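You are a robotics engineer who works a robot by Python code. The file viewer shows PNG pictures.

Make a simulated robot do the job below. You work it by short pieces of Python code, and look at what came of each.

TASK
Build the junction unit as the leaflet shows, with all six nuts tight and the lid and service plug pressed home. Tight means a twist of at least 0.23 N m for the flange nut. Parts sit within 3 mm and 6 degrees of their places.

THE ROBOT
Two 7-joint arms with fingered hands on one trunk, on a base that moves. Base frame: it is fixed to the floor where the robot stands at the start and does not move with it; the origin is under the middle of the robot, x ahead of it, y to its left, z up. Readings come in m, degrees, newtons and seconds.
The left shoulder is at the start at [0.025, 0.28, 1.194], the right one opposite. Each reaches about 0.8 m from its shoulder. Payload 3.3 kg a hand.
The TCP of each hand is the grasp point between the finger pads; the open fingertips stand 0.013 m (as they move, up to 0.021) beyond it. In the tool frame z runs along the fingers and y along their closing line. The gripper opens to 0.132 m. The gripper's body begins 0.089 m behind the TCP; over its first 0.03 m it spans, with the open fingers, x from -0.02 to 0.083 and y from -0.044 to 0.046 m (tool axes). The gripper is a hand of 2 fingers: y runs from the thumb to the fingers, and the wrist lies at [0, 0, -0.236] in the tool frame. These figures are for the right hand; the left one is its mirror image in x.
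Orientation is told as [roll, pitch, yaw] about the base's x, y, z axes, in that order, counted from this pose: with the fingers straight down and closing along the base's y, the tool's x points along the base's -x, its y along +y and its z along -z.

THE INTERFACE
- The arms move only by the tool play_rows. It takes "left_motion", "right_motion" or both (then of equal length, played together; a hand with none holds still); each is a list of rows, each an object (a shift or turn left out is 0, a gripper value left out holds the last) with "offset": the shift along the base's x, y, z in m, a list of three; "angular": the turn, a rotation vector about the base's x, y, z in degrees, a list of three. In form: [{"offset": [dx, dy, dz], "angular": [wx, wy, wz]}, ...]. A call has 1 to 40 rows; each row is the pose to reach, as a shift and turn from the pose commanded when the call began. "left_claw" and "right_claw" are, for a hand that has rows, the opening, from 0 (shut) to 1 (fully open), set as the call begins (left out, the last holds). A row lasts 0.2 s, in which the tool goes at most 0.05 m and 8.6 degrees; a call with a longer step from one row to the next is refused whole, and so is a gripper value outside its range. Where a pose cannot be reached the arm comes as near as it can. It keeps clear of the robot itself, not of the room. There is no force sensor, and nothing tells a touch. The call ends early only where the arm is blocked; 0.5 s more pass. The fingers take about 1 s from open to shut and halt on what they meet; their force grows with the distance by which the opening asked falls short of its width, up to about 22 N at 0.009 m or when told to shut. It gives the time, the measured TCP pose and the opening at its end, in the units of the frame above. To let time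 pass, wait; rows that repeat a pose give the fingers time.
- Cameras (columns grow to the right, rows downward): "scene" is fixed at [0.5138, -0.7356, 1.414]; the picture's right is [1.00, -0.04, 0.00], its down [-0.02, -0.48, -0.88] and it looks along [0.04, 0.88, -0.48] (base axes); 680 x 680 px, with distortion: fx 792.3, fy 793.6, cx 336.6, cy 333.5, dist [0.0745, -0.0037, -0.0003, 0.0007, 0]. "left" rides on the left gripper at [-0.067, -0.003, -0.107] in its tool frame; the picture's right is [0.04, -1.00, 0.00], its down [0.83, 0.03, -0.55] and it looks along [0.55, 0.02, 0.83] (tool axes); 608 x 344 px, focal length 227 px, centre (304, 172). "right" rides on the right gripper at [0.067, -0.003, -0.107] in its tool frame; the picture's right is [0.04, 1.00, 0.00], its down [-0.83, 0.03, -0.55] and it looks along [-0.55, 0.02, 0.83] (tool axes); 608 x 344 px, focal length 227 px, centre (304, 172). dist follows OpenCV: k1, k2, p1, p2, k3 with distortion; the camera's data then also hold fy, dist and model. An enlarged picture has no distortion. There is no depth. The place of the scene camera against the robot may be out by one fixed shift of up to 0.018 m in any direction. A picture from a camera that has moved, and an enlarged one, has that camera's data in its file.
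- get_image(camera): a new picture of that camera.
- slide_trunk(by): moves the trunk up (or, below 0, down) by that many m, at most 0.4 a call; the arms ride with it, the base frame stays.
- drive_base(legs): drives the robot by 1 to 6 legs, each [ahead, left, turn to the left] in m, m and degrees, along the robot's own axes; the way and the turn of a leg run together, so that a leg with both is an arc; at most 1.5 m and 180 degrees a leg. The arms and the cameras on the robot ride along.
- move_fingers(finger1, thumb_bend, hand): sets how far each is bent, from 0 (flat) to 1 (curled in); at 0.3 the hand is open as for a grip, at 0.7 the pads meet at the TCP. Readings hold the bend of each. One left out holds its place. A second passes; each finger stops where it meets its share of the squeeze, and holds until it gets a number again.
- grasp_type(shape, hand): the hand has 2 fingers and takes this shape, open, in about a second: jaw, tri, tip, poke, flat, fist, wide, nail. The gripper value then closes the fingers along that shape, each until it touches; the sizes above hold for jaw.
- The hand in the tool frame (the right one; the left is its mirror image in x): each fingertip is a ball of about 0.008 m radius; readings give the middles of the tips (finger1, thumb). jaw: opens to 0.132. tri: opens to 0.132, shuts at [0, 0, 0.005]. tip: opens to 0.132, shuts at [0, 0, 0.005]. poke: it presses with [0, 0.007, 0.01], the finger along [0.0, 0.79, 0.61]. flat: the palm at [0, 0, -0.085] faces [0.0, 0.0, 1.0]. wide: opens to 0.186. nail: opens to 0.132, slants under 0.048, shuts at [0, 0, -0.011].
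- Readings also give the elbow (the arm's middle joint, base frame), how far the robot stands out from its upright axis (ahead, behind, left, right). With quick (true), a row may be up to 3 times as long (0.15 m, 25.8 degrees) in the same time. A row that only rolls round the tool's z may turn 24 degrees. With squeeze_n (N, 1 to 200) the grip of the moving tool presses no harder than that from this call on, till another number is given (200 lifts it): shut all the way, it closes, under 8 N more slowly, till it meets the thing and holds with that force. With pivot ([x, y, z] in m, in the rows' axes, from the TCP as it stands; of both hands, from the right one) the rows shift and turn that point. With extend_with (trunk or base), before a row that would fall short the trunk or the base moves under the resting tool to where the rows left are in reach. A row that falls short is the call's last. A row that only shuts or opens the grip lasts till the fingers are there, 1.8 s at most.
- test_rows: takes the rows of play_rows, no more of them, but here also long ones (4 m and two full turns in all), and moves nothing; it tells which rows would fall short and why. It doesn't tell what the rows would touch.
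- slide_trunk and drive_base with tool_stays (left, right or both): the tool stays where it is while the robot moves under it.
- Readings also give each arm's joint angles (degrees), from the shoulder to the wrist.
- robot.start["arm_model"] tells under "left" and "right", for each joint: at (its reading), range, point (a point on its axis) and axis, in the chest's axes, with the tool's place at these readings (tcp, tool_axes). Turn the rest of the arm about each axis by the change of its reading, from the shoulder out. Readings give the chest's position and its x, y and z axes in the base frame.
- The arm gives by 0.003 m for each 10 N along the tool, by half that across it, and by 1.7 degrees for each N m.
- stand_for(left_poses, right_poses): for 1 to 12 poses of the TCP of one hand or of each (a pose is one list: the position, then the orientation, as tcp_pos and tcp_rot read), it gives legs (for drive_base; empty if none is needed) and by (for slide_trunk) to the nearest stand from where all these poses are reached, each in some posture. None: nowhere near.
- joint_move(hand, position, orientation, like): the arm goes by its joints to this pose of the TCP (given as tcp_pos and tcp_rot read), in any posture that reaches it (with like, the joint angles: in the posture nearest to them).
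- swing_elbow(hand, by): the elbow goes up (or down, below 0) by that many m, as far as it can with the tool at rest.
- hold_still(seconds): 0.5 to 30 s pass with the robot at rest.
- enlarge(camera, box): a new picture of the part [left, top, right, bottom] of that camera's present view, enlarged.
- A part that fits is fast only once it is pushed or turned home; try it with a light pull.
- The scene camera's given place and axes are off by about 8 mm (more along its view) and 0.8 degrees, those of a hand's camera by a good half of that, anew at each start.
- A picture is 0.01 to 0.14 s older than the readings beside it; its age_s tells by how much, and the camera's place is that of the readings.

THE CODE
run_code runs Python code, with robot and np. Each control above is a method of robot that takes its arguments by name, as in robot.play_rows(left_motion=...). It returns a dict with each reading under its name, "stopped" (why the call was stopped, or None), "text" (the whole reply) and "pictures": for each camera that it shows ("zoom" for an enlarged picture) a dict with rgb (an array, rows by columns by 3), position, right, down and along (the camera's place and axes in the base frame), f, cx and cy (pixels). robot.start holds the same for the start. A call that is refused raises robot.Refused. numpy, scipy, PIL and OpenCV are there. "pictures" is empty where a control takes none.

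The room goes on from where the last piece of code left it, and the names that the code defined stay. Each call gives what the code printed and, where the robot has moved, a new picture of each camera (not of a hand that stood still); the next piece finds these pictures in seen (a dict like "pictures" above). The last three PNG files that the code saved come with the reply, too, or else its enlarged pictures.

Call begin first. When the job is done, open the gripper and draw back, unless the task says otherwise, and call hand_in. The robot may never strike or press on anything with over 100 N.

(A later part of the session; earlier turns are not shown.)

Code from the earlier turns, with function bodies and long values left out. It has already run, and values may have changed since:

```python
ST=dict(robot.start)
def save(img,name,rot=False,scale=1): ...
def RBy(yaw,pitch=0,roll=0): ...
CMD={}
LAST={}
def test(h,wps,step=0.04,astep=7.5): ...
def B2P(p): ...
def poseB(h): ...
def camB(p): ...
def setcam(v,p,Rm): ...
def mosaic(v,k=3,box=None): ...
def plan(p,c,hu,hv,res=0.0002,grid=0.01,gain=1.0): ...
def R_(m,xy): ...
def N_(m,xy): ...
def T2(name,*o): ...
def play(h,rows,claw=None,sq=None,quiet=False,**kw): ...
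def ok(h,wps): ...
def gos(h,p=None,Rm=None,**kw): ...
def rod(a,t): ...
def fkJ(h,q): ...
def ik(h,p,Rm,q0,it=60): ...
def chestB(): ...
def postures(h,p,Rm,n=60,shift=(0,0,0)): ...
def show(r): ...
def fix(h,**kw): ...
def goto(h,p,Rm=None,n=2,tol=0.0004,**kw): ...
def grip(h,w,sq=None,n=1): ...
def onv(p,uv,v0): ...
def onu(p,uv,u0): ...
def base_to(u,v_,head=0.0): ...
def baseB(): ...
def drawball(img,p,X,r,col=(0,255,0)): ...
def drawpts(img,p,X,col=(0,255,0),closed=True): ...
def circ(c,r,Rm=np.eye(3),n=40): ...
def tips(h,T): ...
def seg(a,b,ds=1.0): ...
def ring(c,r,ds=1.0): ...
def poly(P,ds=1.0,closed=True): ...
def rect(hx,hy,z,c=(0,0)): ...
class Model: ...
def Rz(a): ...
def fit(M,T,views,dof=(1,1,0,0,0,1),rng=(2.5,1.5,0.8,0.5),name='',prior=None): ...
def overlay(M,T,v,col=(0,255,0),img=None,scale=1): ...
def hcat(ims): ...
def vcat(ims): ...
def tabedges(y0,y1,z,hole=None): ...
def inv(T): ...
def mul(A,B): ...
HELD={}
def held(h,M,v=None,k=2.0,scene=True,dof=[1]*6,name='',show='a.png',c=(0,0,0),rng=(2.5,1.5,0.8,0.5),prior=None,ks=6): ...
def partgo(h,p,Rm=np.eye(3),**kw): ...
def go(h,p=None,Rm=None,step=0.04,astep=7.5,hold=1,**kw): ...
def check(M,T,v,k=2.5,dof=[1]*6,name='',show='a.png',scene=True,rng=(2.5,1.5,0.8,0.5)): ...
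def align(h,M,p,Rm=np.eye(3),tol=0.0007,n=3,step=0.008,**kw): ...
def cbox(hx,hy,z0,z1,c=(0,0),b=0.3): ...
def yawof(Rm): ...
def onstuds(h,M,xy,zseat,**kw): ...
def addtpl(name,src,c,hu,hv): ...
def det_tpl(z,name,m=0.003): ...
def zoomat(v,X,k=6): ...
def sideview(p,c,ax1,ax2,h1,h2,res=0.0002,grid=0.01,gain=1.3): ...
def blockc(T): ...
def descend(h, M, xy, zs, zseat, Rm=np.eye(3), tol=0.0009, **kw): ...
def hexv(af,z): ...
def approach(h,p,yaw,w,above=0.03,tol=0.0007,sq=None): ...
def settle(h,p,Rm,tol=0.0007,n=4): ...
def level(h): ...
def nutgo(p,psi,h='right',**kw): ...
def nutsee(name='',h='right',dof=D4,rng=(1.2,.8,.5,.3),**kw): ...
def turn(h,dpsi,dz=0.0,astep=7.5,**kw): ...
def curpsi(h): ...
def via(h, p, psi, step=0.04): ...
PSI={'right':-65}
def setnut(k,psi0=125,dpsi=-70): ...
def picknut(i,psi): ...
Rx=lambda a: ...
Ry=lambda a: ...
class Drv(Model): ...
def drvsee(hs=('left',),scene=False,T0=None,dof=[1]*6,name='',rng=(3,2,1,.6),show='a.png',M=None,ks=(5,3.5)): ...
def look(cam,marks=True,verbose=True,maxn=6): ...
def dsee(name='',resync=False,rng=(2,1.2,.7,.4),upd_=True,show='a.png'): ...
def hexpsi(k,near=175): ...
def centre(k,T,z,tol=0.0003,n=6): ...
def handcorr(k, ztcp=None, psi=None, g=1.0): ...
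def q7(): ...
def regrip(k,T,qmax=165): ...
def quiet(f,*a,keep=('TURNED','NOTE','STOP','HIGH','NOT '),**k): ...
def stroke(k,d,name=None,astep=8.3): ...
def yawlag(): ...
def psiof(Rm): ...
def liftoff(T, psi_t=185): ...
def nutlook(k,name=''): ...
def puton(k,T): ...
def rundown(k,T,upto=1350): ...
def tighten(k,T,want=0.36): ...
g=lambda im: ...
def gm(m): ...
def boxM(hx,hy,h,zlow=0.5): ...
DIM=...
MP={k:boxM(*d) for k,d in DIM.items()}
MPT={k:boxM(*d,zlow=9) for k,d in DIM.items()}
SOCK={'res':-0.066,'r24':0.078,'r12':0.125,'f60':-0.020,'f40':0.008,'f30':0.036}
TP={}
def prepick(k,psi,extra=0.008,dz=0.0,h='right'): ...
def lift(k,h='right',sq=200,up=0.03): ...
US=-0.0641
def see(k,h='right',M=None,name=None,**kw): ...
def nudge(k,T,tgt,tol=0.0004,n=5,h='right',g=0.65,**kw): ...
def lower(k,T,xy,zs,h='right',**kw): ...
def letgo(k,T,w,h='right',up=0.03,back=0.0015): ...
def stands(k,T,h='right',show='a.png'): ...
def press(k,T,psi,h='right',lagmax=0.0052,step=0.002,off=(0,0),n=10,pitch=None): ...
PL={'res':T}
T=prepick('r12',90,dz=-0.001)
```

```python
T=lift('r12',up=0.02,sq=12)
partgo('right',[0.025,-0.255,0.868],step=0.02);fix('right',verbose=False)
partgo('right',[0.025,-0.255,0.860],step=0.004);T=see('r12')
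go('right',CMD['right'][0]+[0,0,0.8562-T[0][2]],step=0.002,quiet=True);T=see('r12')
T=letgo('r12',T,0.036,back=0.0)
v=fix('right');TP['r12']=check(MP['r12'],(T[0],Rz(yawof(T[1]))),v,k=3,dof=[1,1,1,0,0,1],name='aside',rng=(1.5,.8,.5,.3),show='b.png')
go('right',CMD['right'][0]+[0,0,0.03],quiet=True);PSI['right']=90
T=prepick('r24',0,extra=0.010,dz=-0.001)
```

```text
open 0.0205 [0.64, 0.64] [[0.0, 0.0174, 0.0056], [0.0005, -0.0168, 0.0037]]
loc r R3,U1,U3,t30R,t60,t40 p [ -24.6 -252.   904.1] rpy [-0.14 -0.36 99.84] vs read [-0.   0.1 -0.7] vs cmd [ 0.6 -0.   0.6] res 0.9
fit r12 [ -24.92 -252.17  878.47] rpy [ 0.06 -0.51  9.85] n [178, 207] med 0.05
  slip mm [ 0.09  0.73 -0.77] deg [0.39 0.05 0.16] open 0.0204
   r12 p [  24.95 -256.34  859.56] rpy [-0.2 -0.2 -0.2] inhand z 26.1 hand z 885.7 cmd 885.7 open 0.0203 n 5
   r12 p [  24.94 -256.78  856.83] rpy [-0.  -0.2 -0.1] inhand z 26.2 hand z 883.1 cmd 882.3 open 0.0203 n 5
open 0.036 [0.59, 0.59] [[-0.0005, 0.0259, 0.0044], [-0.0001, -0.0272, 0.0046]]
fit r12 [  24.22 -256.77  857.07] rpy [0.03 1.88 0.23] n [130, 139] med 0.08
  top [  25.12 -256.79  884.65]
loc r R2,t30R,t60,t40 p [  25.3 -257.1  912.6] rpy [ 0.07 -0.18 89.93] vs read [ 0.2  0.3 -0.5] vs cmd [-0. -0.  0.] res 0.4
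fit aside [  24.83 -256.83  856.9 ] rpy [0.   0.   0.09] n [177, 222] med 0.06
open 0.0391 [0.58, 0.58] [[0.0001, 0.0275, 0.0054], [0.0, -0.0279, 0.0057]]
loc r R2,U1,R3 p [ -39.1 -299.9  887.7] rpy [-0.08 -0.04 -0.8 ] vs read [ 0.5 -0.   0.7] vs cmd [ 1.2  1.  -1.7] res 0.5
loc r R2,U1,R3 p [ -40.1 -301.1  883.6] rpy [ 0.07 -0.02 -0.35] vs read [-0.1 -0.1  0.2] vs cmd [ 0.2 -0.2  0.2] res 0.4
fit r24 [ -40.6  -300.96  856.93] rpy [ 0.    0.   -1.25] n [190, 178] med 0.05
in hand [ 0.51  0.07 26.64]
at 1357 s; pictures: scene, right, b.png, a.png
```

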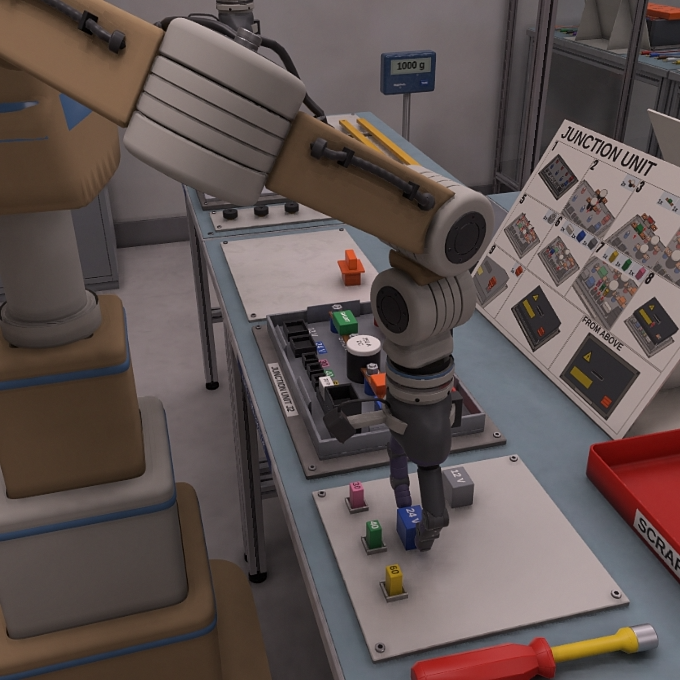

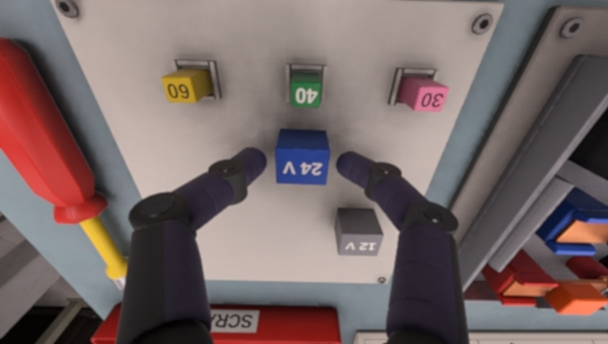

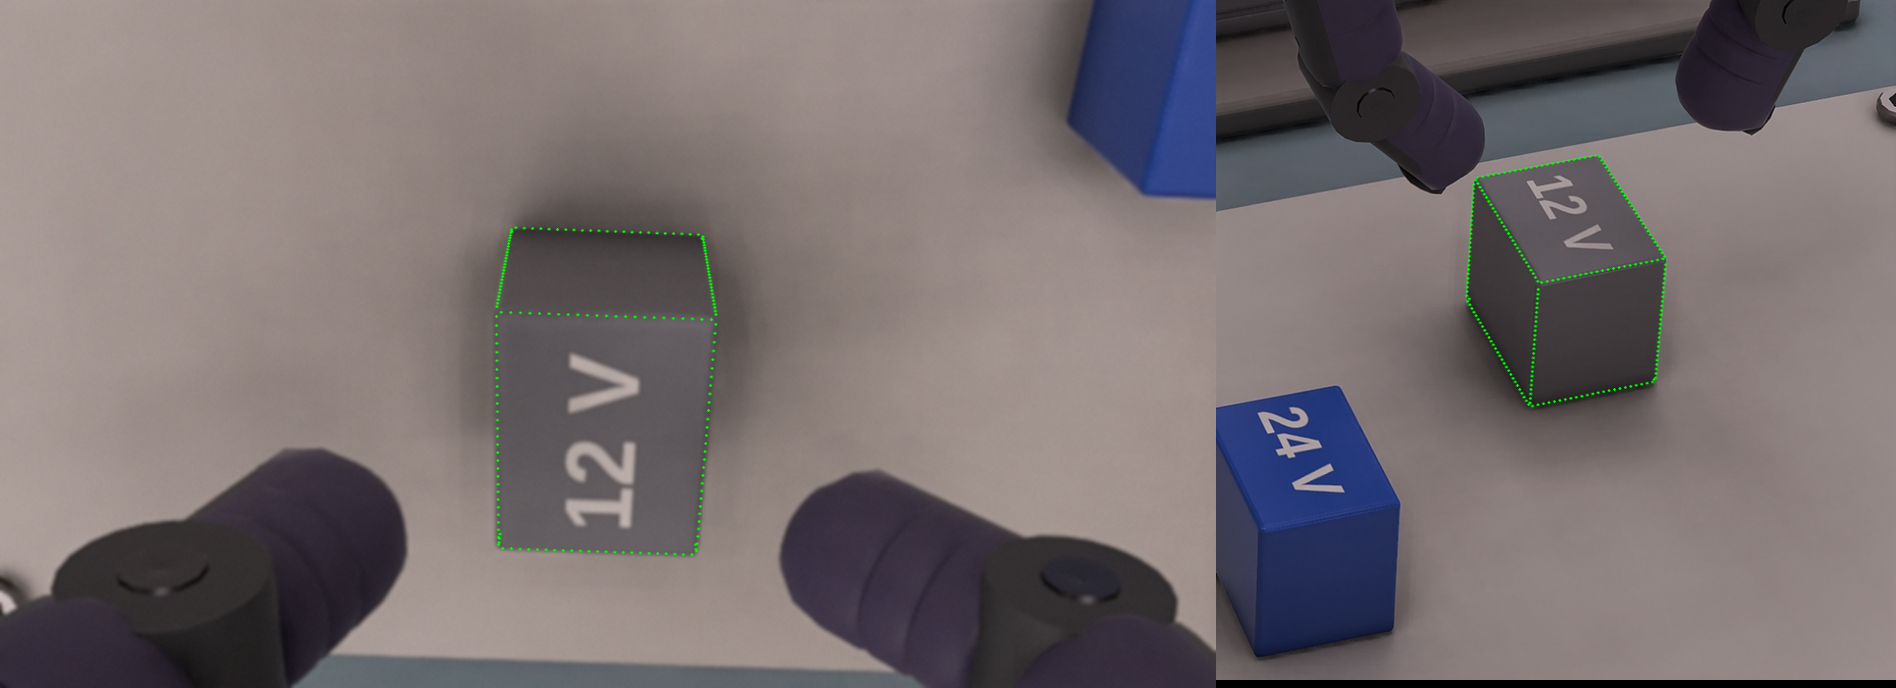

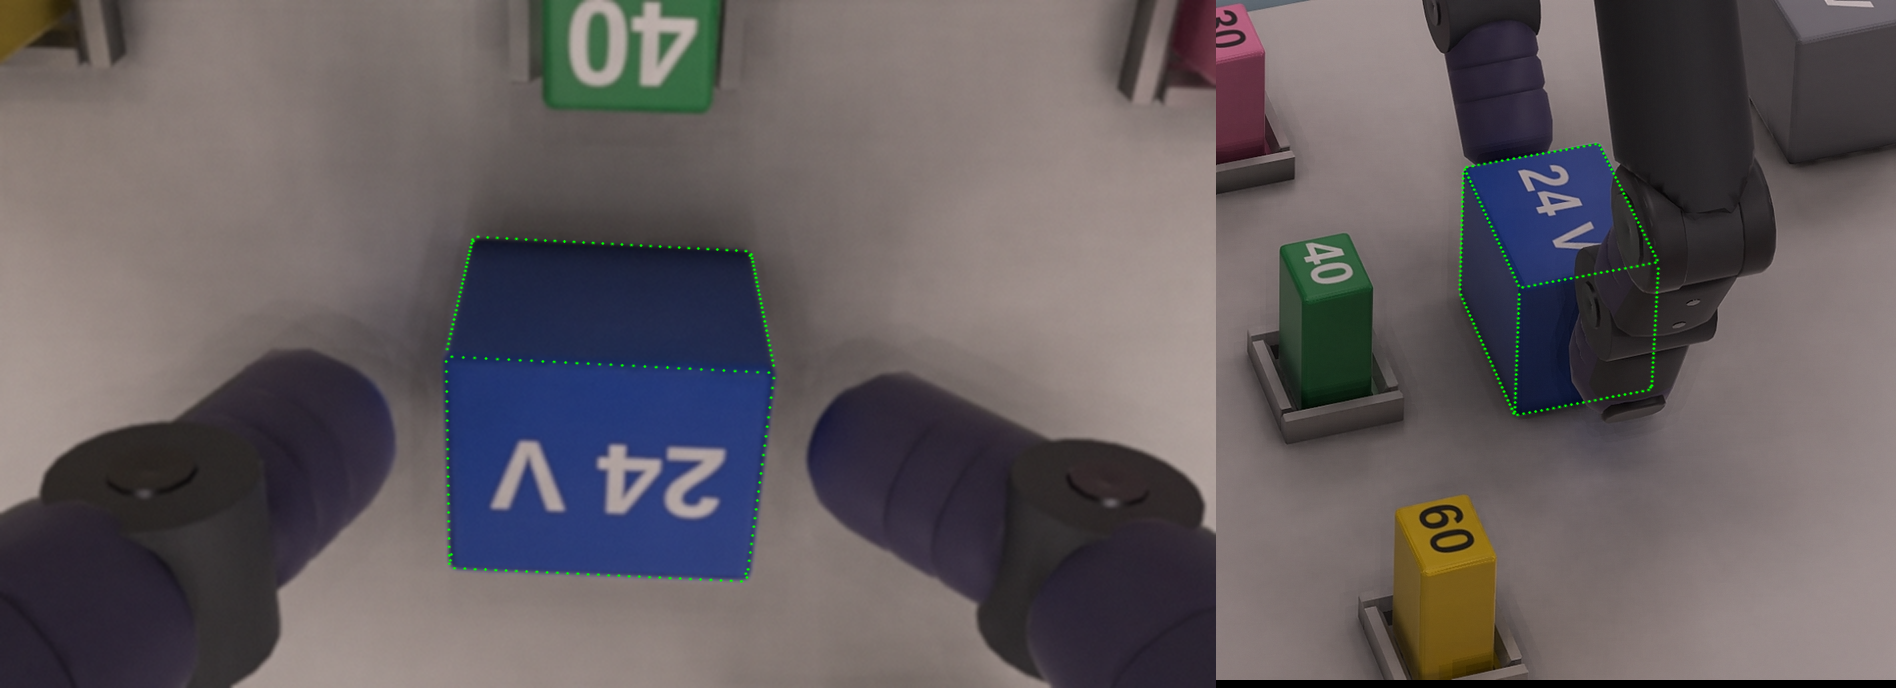

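```python
def carry(k,h='right'):
    p=mul(tuple(CMD[h]),HELD[h])[0]
    partgo(h,[p[0],p[1],0.935],np.eye(3),step=0.03);partgo(h,[US,SOCK[k],0.935]);fix(h,verbose=False)
    partgo(h,[US,SOCK[k],0.902],step=0.015);fix(h,verbose=False);T=see(k,h)
    partgo(h,[US,SOCK[k],0.885],step=0.005);fix(h,verbose=False);T=see(k,h)
    return nudge(k,T,[US,SOCK[k],0.881],h=h)
T=lift('r24',up=0.04,sq=16)
T,good=carry('r24');print(good)
```

```text
open 0.0263 [0.63, 0.62] [[0.0002, 0.0196, 0.0046], [-0.0002, -0.0217, 0.004]]
loc r R2,R1,U1,R3 p [ -39.4 -300.4  924.3] rpy [-0.06 -0.07 -0.31] vs read [ 0.7 -0.4  0.1] vs cmd [0.8 0.7 0.8] res 0.5
fit r24 [ -39.66 -300.28  898.18] rpy [-0.05 -0.48 -1.2 ] n [186, 197] med 0.07
  slip mm [-0.16  0.08 -0.49] deg [-0.07 -0.43 -0.01] open 0.026
   r24 p [-64.55  77.7  901.27] rpy [0.1 0.2 0.5] inhand z 26.2 hand z 927.5 cmd 927.5 open 0.0259 n 3
   r24 p [-63.52  76.1  884.52] rpy [0.3 0.2 0.4] inhand z 26.3 hand z 910.8 cmd 910.8 open 0.0259 n 3
   r24 p [-64.35  76.89 882.29] rpy [0.3 0.3 0.5] inhand z 26.3 hand z 908.6 cmd 907.6 open 0.0259 n 3
   r24 p [-64.5   77.52 881.67] rpy [0.1 0.2 0.4] inhand z 26.1 hand z 907.8 cmd 906.5 open 0.0259 n 3
   r24 p [-64.75  77.61 880.28] rpy [-0.2  0.1  0.3] inhand z 26.0 hand z 906.3 cmd 905.9 open 0.0259 n 3
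   r24 p [-63.69  77.79 880.89] rpy [-0.   0.1  0.3] inhand z 26.1 hand z 907.0 cmd 906.5 open 0.0259 n 3
   r24 p [-63.68  77.81 880.78] rpy [0.  0.2 0.4] inhand z 26.2 hand z 907.0 cmd 906.6 open 0.0259 n 3
False
at 1369 s; pictures: scene, right, a.png
```

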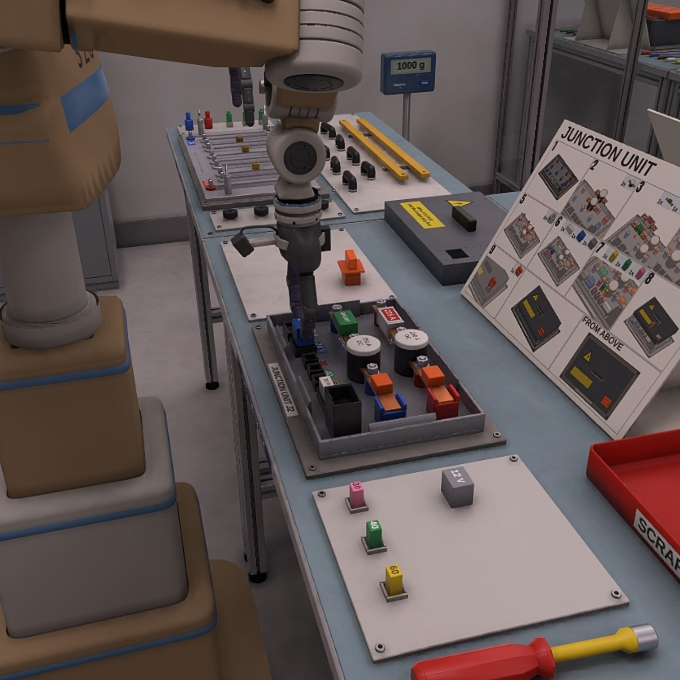

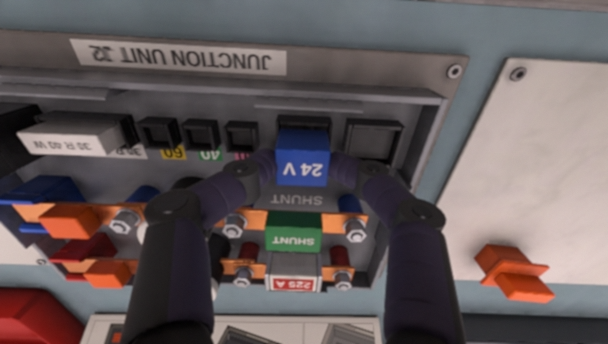

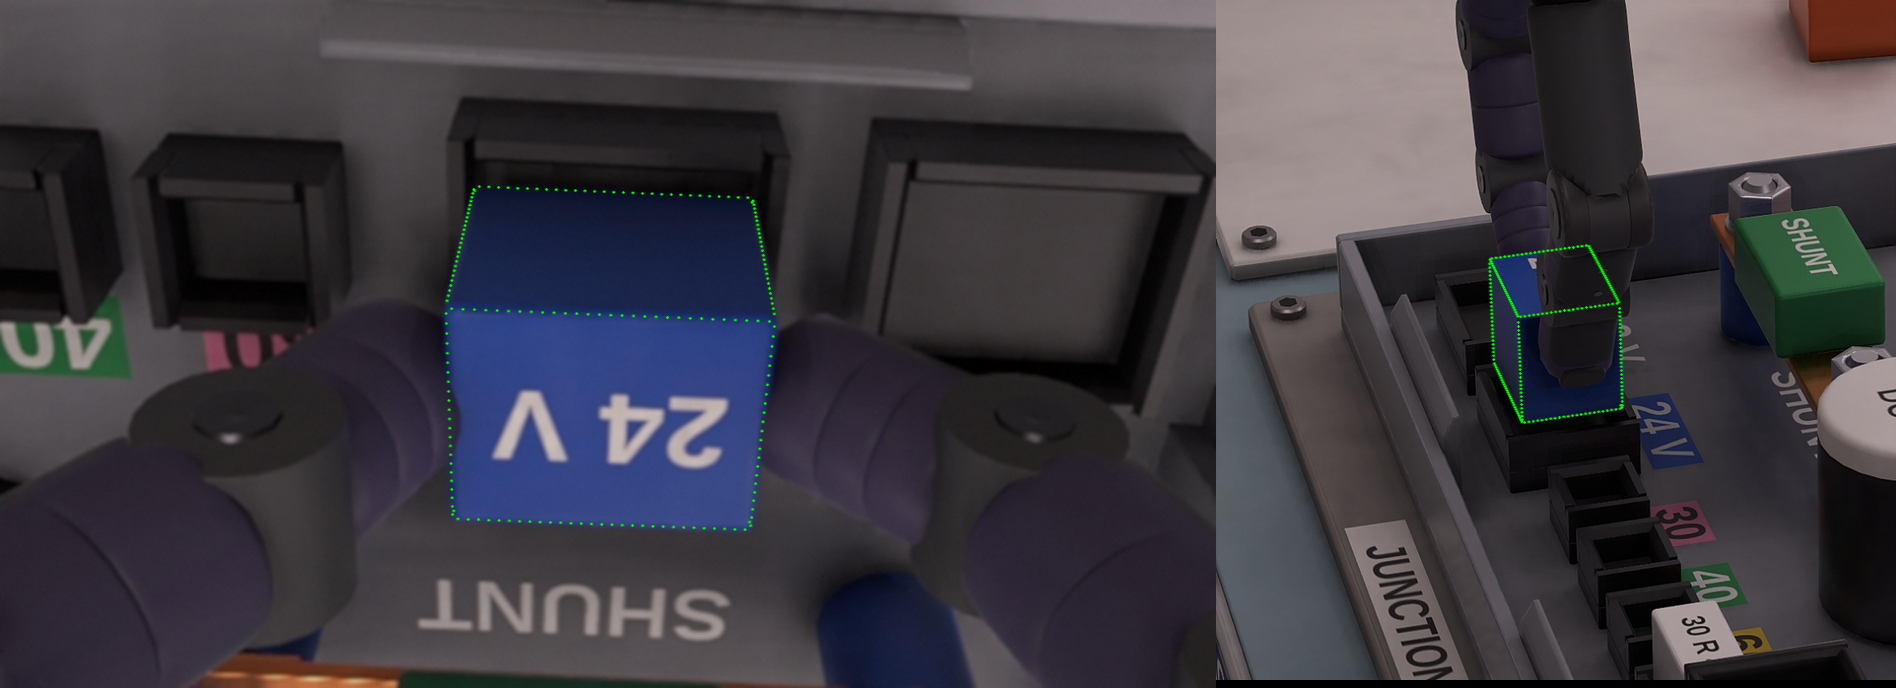

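```python
T,good=lower('r24',T,[US,SOCK['r24']],[0.878,0.8755,0.874])
if T[0][2]<0.8772:
    T=letgo('r24',T,0.038,back=0.001)
    T=press('r24',T,0);PL['r24']=T
```

```text
r24 p [-64.28  77.86 878.72] rpy [-0.2  0.5  0.4] inhand z 25.9 hand z 904.6 cmd 903.8 open 0.0259 n 3
   r24 p [-64.26  77.89 877.27] rpy [-0.4  2.1  0.3] inhand z 25.7 hand z 902.9 cmd 900.6 open 0.0259 n 3
HIGH
at 1371 s; pictures: scene, right, a.png
```

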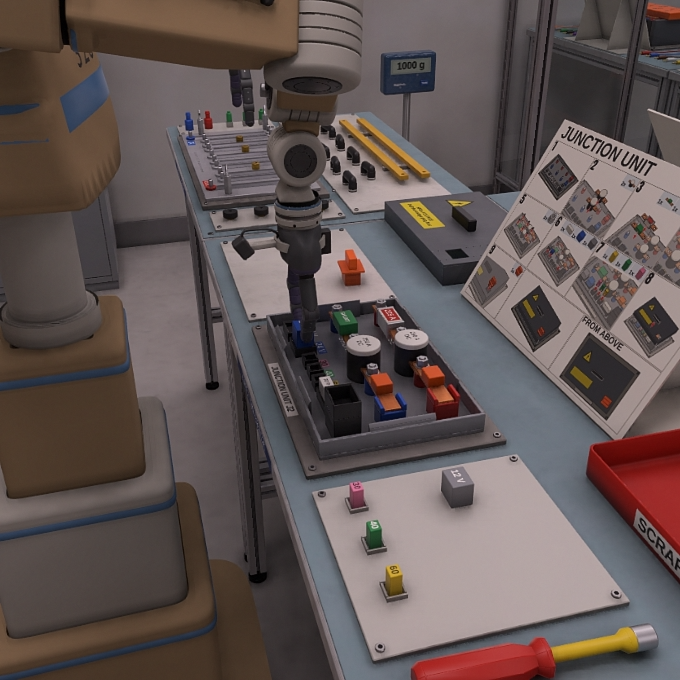

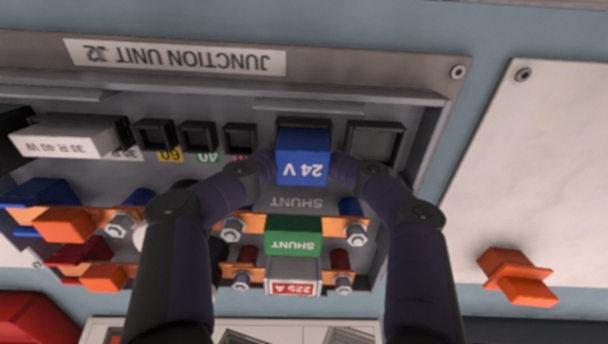

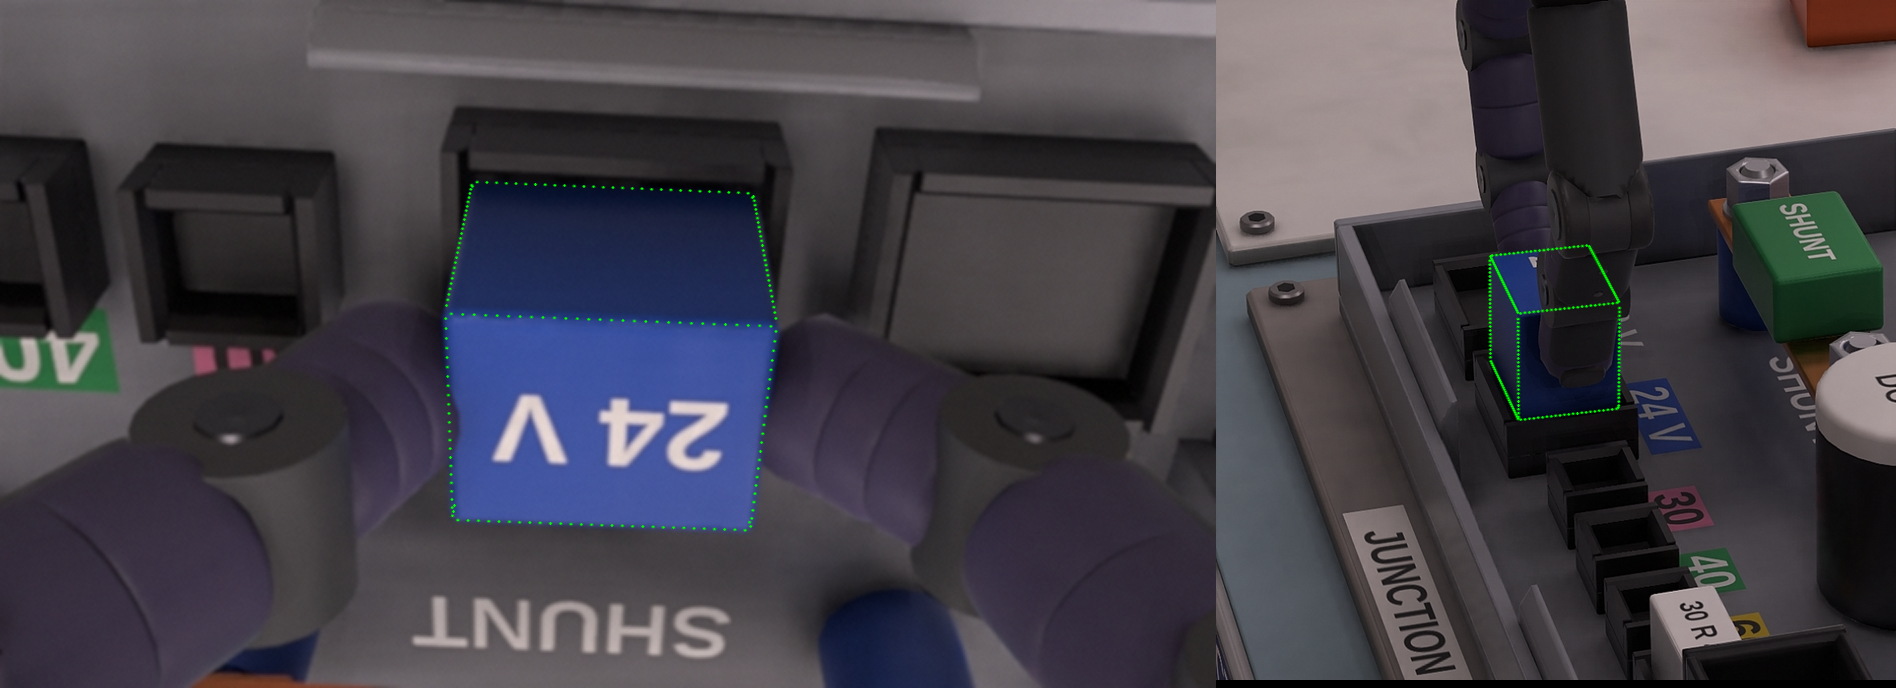

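```python
grip('right',0.0,sq=200)
go('right',CMD['right'][0]+[-0.001,0,0],step=0.002,quiet=True);T=see('r24')
go('right',CMD['right'][0]+[0,0,-0.0015],step=0.002,quiet=True);T=see('r24')
if T[0][2]>0.876 and abs(T[1][0,2])<0.05:
    go('right',CMD['right'][0]+[0,0,-0.0015],step=0.002,quiet=True);T=see('r24')
```

```text
open 0.0262 [0.63, 0.62] [[0.0, 0.0209, 0.005], [0.0008, -0.0189, 0.0043]]
   r24 p [-64.24  77.97 876.89] rpy [-1.1  2.2  0.3] inhand z 25.3 hand z 902.2 cmd 900.6 open 0.0266 n 3
   r24 p [-64.76  78.01 876.23] rpy [-1.1  1.5  0.4] inhand z 25.3 hand z 901.6 cmd 899.1 open 0.0264 n 3
   r24 p [-64.22  77.98 876.2 ] rpy [-1.3  1.2  0.5] inhand z 25.1 hand z 901.3 cmd 897.6 open 0.0264 n 3
at 1373 s; pictures: scene, a.png
```

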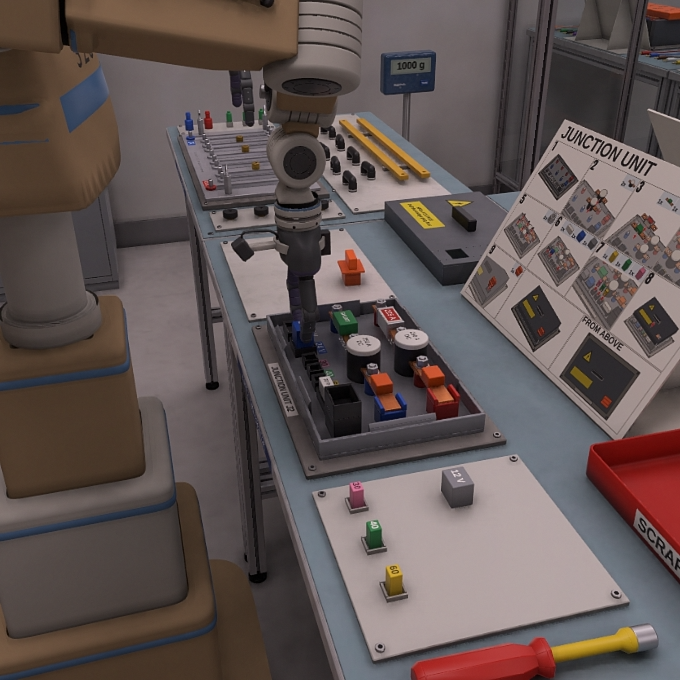

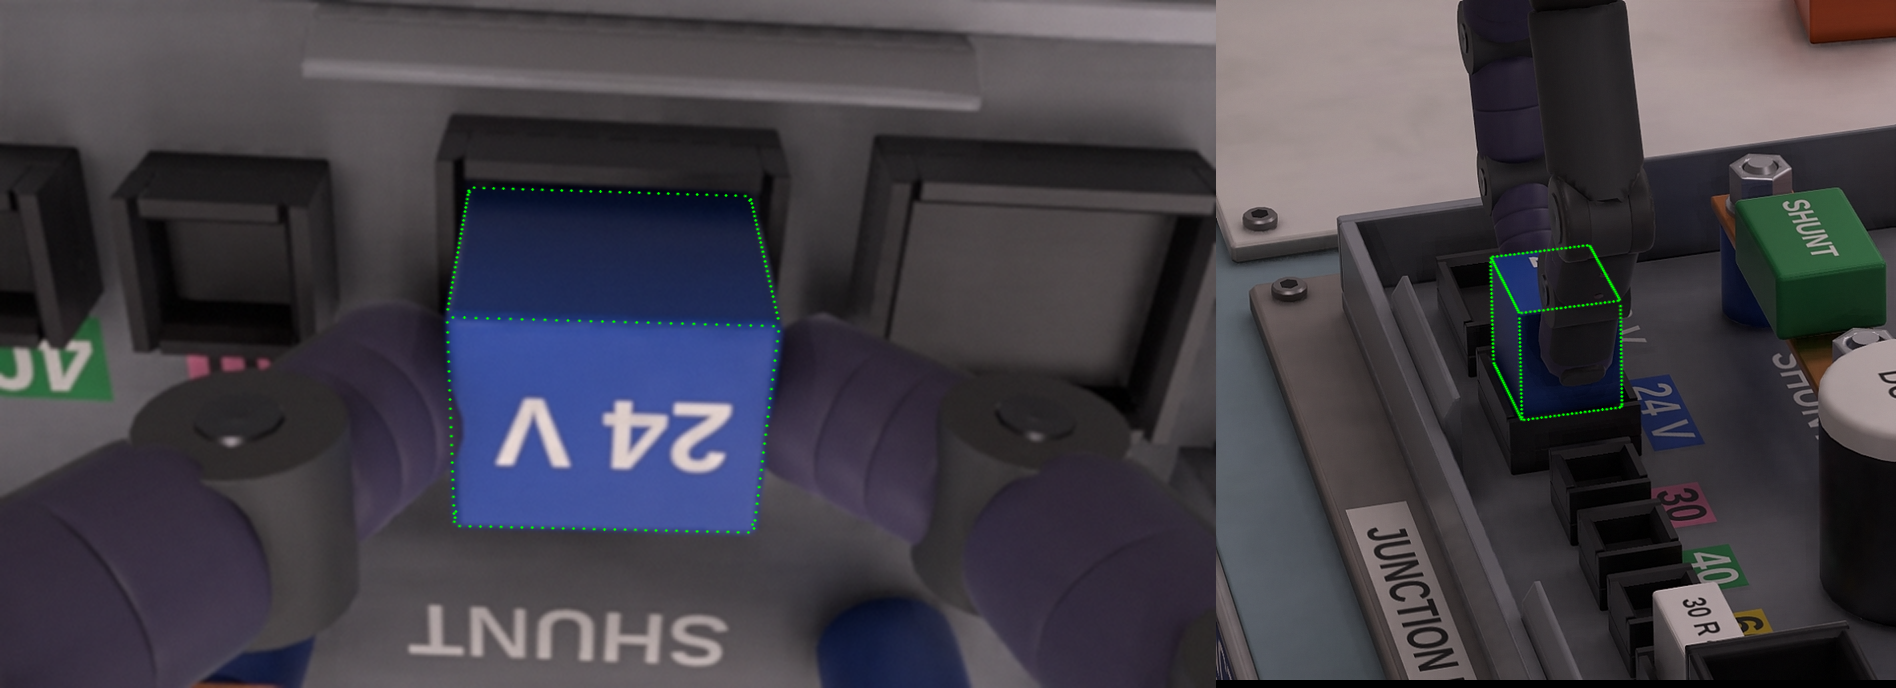

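```python
T=letgo('r24',T,0.038,back=0.003)
if abs(T[1][0,2])<0.07 and abs(T[1][1,2])<0.07 and T[0][2]<0.8785:
    T=press('r24',T,0,lagmax=0.0072);PL['r24']=T
```

```text
open 0.0386 [0.59, 0.58] [[0.0002, 0.0265, 0.0053], [-0.0004, -0.027, 0.0047]]
fit r24 [-64.03  78.21 876.64] rpy [-1.82 -1.56  0.91] n [142, 125] med 0.06
  top [-64.8   79.07 904.22]
open 0.0002 [0.72, 0.71] [[0.0007, 0.0037, 0.0042], [-0.0001, -0.006, 0.0032]]
  press hand [-64.1  77.6 917.5] lag -0.1 -> bottom about 877.5
  press hand [-64.   77.8 917.2] lag 1.6 -> bottom about 877.2
  press hand [-63.1  77.4 915.8] lag 2.2 -> bottom about 875.8
  press hand [-63.1  77.2 915.1] lag 3.5 -> bottom about 875.1
  press hand [-63.1  77.  912.5] lag 2.9 -> bottom about 872.5
  press hand [-63.4  77.  911.4] lag 3.8 -> bottom about 871.4
  press hand [-63.4  77.  911.2] lag 5.7 -> bottom about 871.2
  press hand [-63.3  77.  911.2] lag 7.6 -> bottom about 871.2
open 0.0409 [0.58, 0.58] [[0.0008, 0.0284, 0.0055], [-0.0006, -0.0283, 0.0055]]
fit r24 [-63.99  78.13 871.1 ] rpy [ 0.46 -0.36  0.67] n [142, 144] med 0.05
  top [-64.16  77.91 898.69]
at 1388 s; pictures: scene, right, b.png, a.png
```

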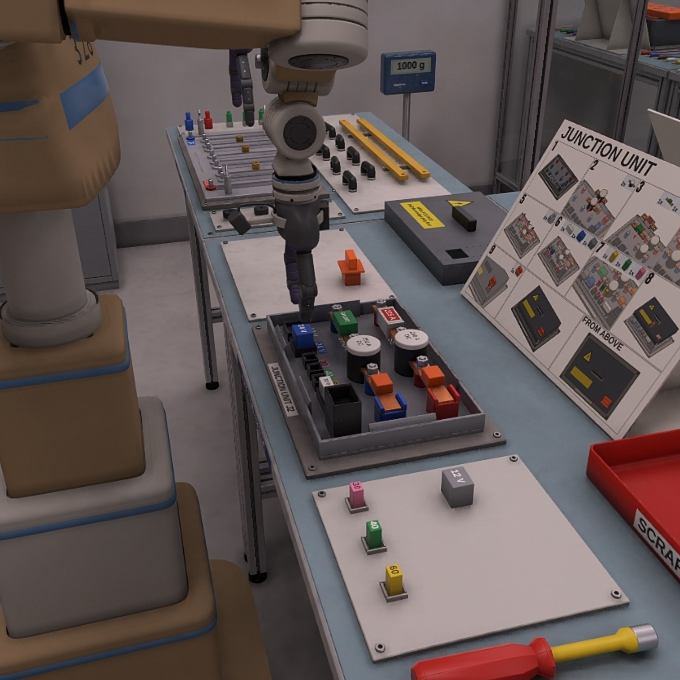

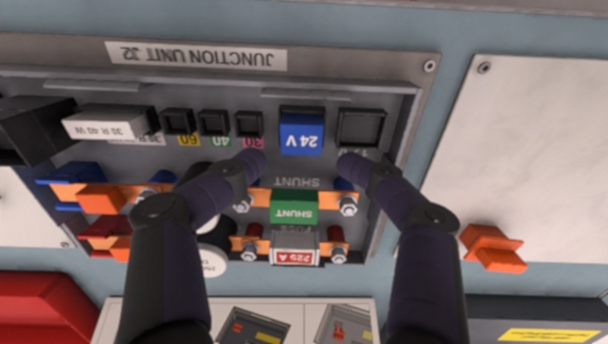

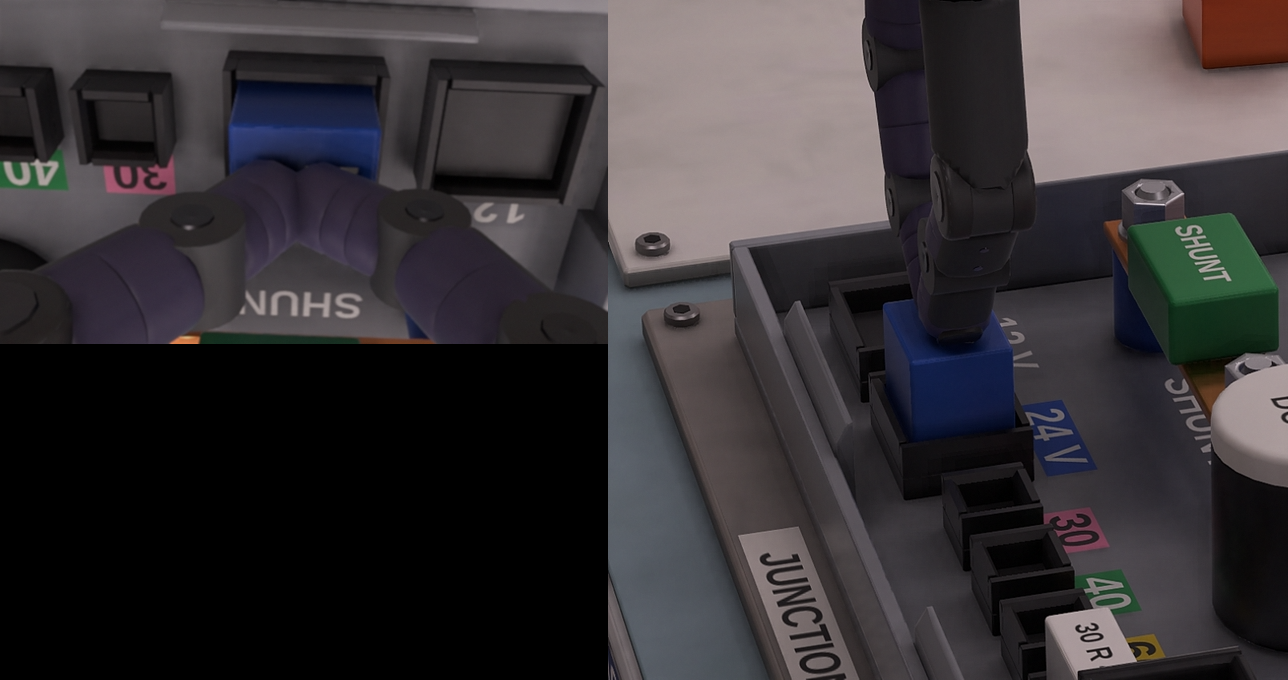

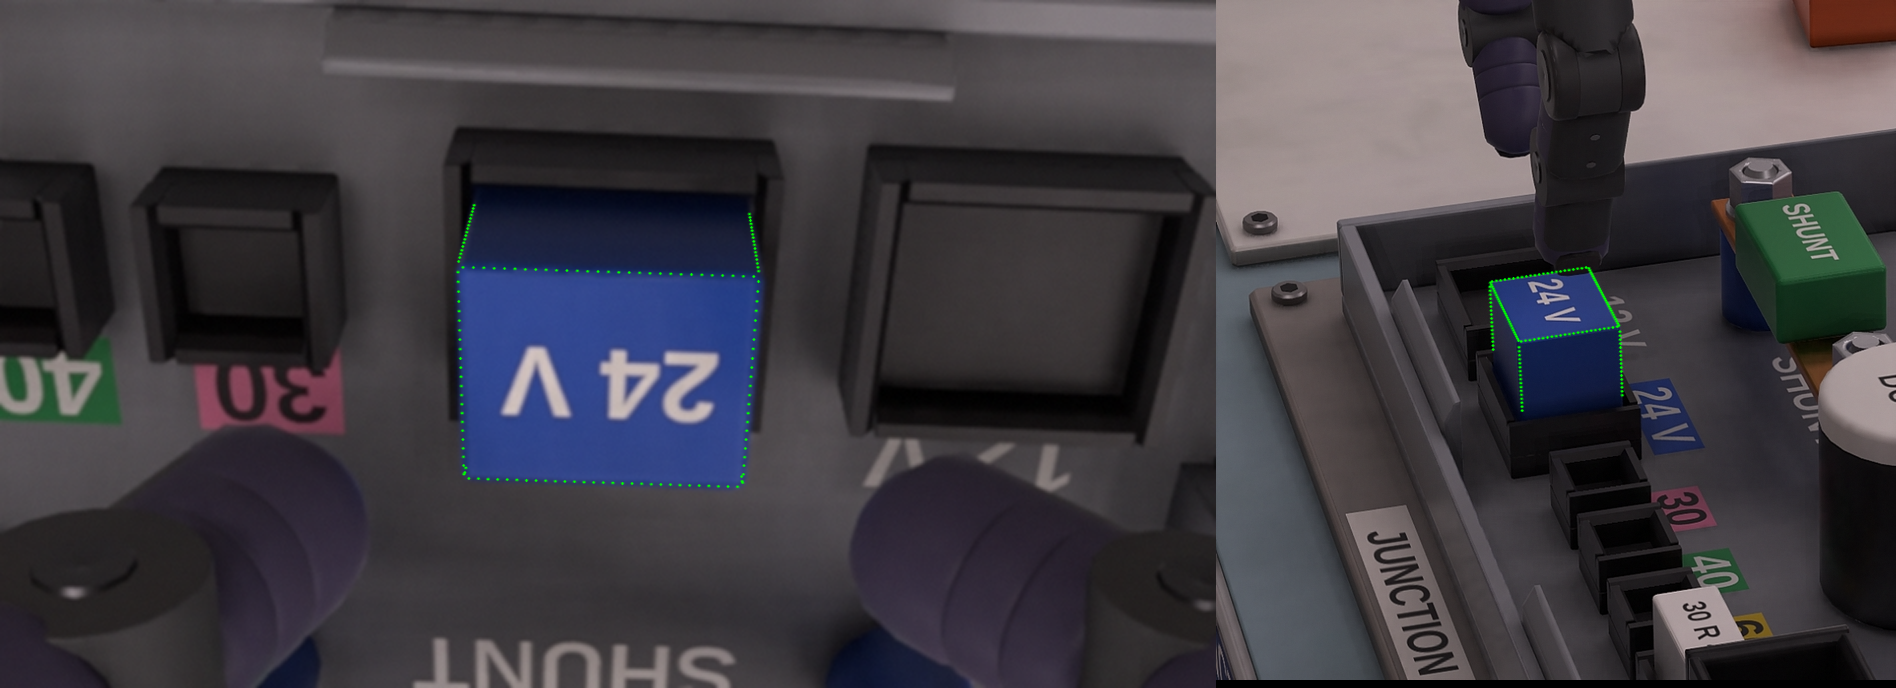

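```python
go('right',[US,0.078,0.97],RBy(0),quiet=True);PSI['right']=0
print(test('right',[([US,0.125,0.96],RBy(90)),([US,0.125,0.895],RBy(90))])[:300])
via('right',[0.0,-0.22,0.97],60)
T=prepick('r12',90,extra=0.011,dz=-0.001)
if np.abs(HELD['right'][0][:2]).max()<0.0012:
    T=lift('r12',up=0.04,sq=200)
    T,good=carry('r12');print(good)
```

```text
every row is in reach
open 0.0358 [0.6, 0.59] [[0.0001, 0.0237, 0.0053], [0.0008, -0.0257, 0.0041]]
loc r R2,t30R,t60,t40 p [  24.3 -256.7  890.6] rpy [-0.19 -0.18 90.14] vs read [ 0.5 -0.1  0.3] vs cmd [-0.5  0.1  1.1] res 0.3
loc r R2,t30R,t60 p [  24.3 -256.6  882.1] rpy [ 0.1   0.26 90.11] vs read [ 0.4 -0.  -0.3] vs cmd [-0.5  0.2 -1.4] res 0.7
loc r R2,t30R,t60,t40 p [  24.7 -256.5  883.4] rpy [ 0.12  0.27 90.14] vs read [ 0.6 -0.7 -0.4] vs cmd [0.1 0.2 0.4] res 0.5
fit r12 [  24.84 -256.86  856.94] rpy [0.   0.   0.03] n [174, 217] med 0.06
in hand [ 0.19 -0.16 26.5 ]
open 0.0216 [0.65, 0.64] [[0.0002, 0.0172, 0.0044], [-0.0002, -0.017, 0.0034]]
loc r R3,R2,t30R,t60,t40 p [  25.1 -256.9  923.6] rpy [ 0.06  0.27 90.06] vs read [ 0.7 -0.7 -0.1] vs cmd [ 0.4 -0.4  0.1] res 0.5
fit r12 [  24.63 -257.22  898.08] rpy [ 0.03 -0.29  0.1 ] n [164, 207] med 0.05
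  slip mm [-0.01  0.6  -1.02] deg [ 0.23 -0.02 -0.14] open 0.0216
   r12 p [-62.09 124.14 901.97] rpy [ 0.5  0.2 -0.1] inhand z 25.3 hand z 927.3 cmd 927.3 open 0.0214 n 5
   r12 p [-63.5  122.78 884.97] rpy [-0.1  0.1 -0. ] inhand z 25.3 hand z 910.2 cmd 910.2 open 0.0214 n 3
   r12 p [-63.31 124.91 880.21] rpy [-0.4 -0.  -0.1] inhand z 25.3 hand z 905.5 cmd 906.6 open 0.0214 n 3
   r12 p [-63.35 124.89 881.13] rpy [-0.3 -0.1 -0.1] inhand z 25.3 hand z 906.4 cmd 907.4 open 0.0214 n 3
   r12 p [-64.4  124.71 880.86] rpy [-0.3  0.  -0.1] inhand z 25.3 hand z 906.2 cmd 907.2 open 0.0214 n 3
True
at 1410 s; pictures: scene, right, a.png
```

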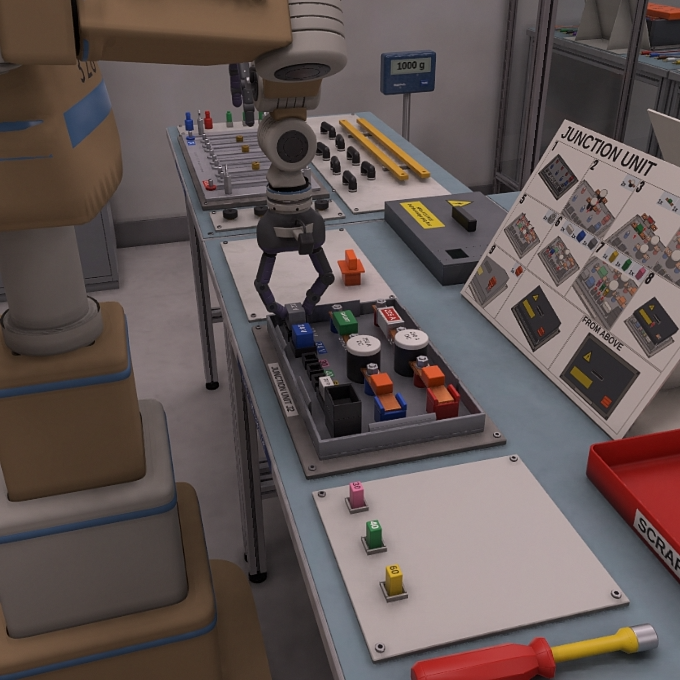

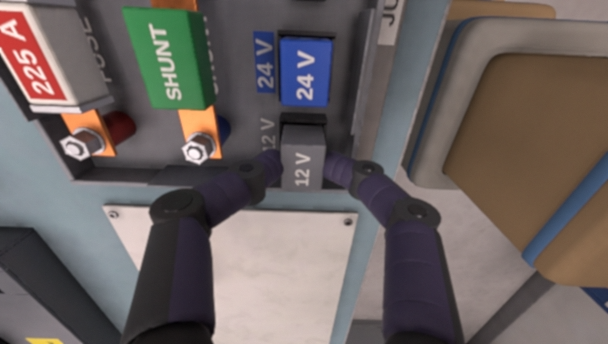

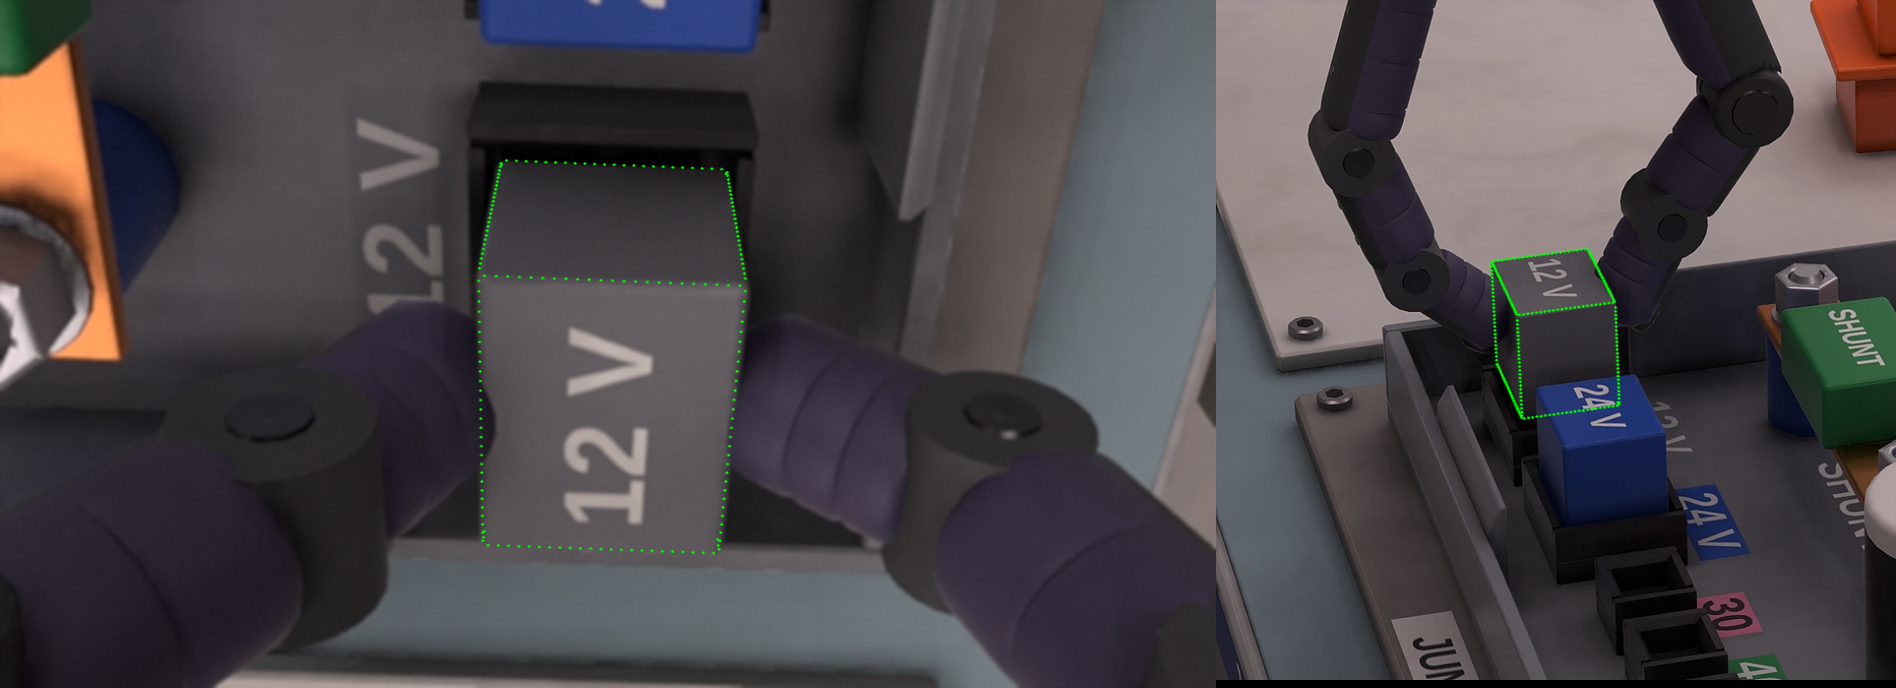

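```python
def startin(k,T,h='right',zt=0.8755,lagmax=0.003):
    xy=[US,SOCK[k]];l0=LAST['v']['T'][0][2]-CMD[h][0][2]
    for dz in (0.0025,0.002,0.0015,0.0015,0.0015,0.0015):
        e=np.array(xy)-T[0][:2];e=e*0.5 if T[0][2]>0.878 else -0.25*0.025*T[1][:2,2]
        go(h,CMD[h][0]+[e[0],e[1],-dz],step=0.002,quiet=True);T=see(k,h)
        lag=LAST['v']['T'][0][2]-CMD[h][0][2]-l0
        if T[0][2]<zt or lag>lagmax or np.abs(T[1][:2,2]).max()>0.06: break
    return T,lag
T,lag=startin('r12',T);print(lag)
if T[0][2]<0.8772 and np.abs(T[1][:2,2]).max()<0.06:
    T=letgo('r12',T,0.033,back=max(0,lag-0.0007))
    if np.abs(T[1][:2,2]).max()<0.07 and T[0][2]<0.8785:
        T=press('r12',T,90,lagmax=0.006);PL['r12']=T
```

```text
r12 p [-64.31 124.9  878.69] rpy [-0.8  0.2 -0. ] inhand z 25.4 hand z 904.0 cmd 904.7 open 0.0214 n 3
   r12 p [-64.28 124.89 877.83] rpy [-1.2  0.2 -0.1] inhand z 25.2 hand z 903.0 cmd 902.7 open 0.0214 n 3
   r12 p [-64.24 124.91 876.9 ] rpy [-1.7  0.3 -0.1] inhand z 25.0 hand z 901.9 cmd 901.2 open 0.0214 n 3
   r12 p [-64.14 125.07 876.23] rpy [-1.5  0.5 -0.3] inhand z 25.0 hand z 901.2 cmd 899.7 open 0.0214 n 3
   r12 p [-64.15 124.27 875.74] rpy [-1.8  0.5 -0.1] inhand z 24.4 hand z 900.1 cmd 898.2 open 0.0214 n 3
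   r12 p [-64.13 124.41 875.2 ] rpy [-1.8  0.1 -0.1] inhand z 24.4 hand z 899.6 cmd 896.7 open 0.0214 n 3
0.003906107266451353
open 0.0338 [0.6, 0.6] [[-0.0006, 0.024, 0.0053], [-0.0011, -0.0239, 0.0045]]
fit r12 [-64.04 125.17 874.82] rpy [-1.49  0.04  0.47] n [143, 140] med 0.08
  top [-64.03 125.88 902.41]
open 0.0 [0.71, 0.7] [[0.0001, 0.0062, 0.0047], [0.0004, -0.0043, 0.0036]]
  press hand [-64.2 124.9 915.5] lag -0.3 -> bottom about 875.5
  press hand [-64.3 124.9 915.5] lag 1.7 -> bottom about 875.5
  press hand [-64.1 124.7 915. ] lag 3.3 -> bottom about 875.0
  press hand [-64.4 124.7 912.4] lag 2.6 -> bottom about 872.4
  press hand [-64.4 124.4 911.4] lag 3.6 -> bottom about 871.4
  press hand [-64.1 124.4 911.2] lag 5.4 -> bottom about 871.2
  press hand [-64.1 124.3 911.1] lag 7.3 -> bottom about 871.1
open 0.0402 [0.58, 0.57] [[0.0006, 0.0267, 0.0056], [0.0003, -0.028, 0.004]]
fit r12 [-64.02 125.09 870.92] rpy [ 0.28 -0.02  0.25] n [143, 136] med 0.09
  top [-64.03 124.95 898.52]
at 1427 s; pictures: scene, right, b.png, a.png
```

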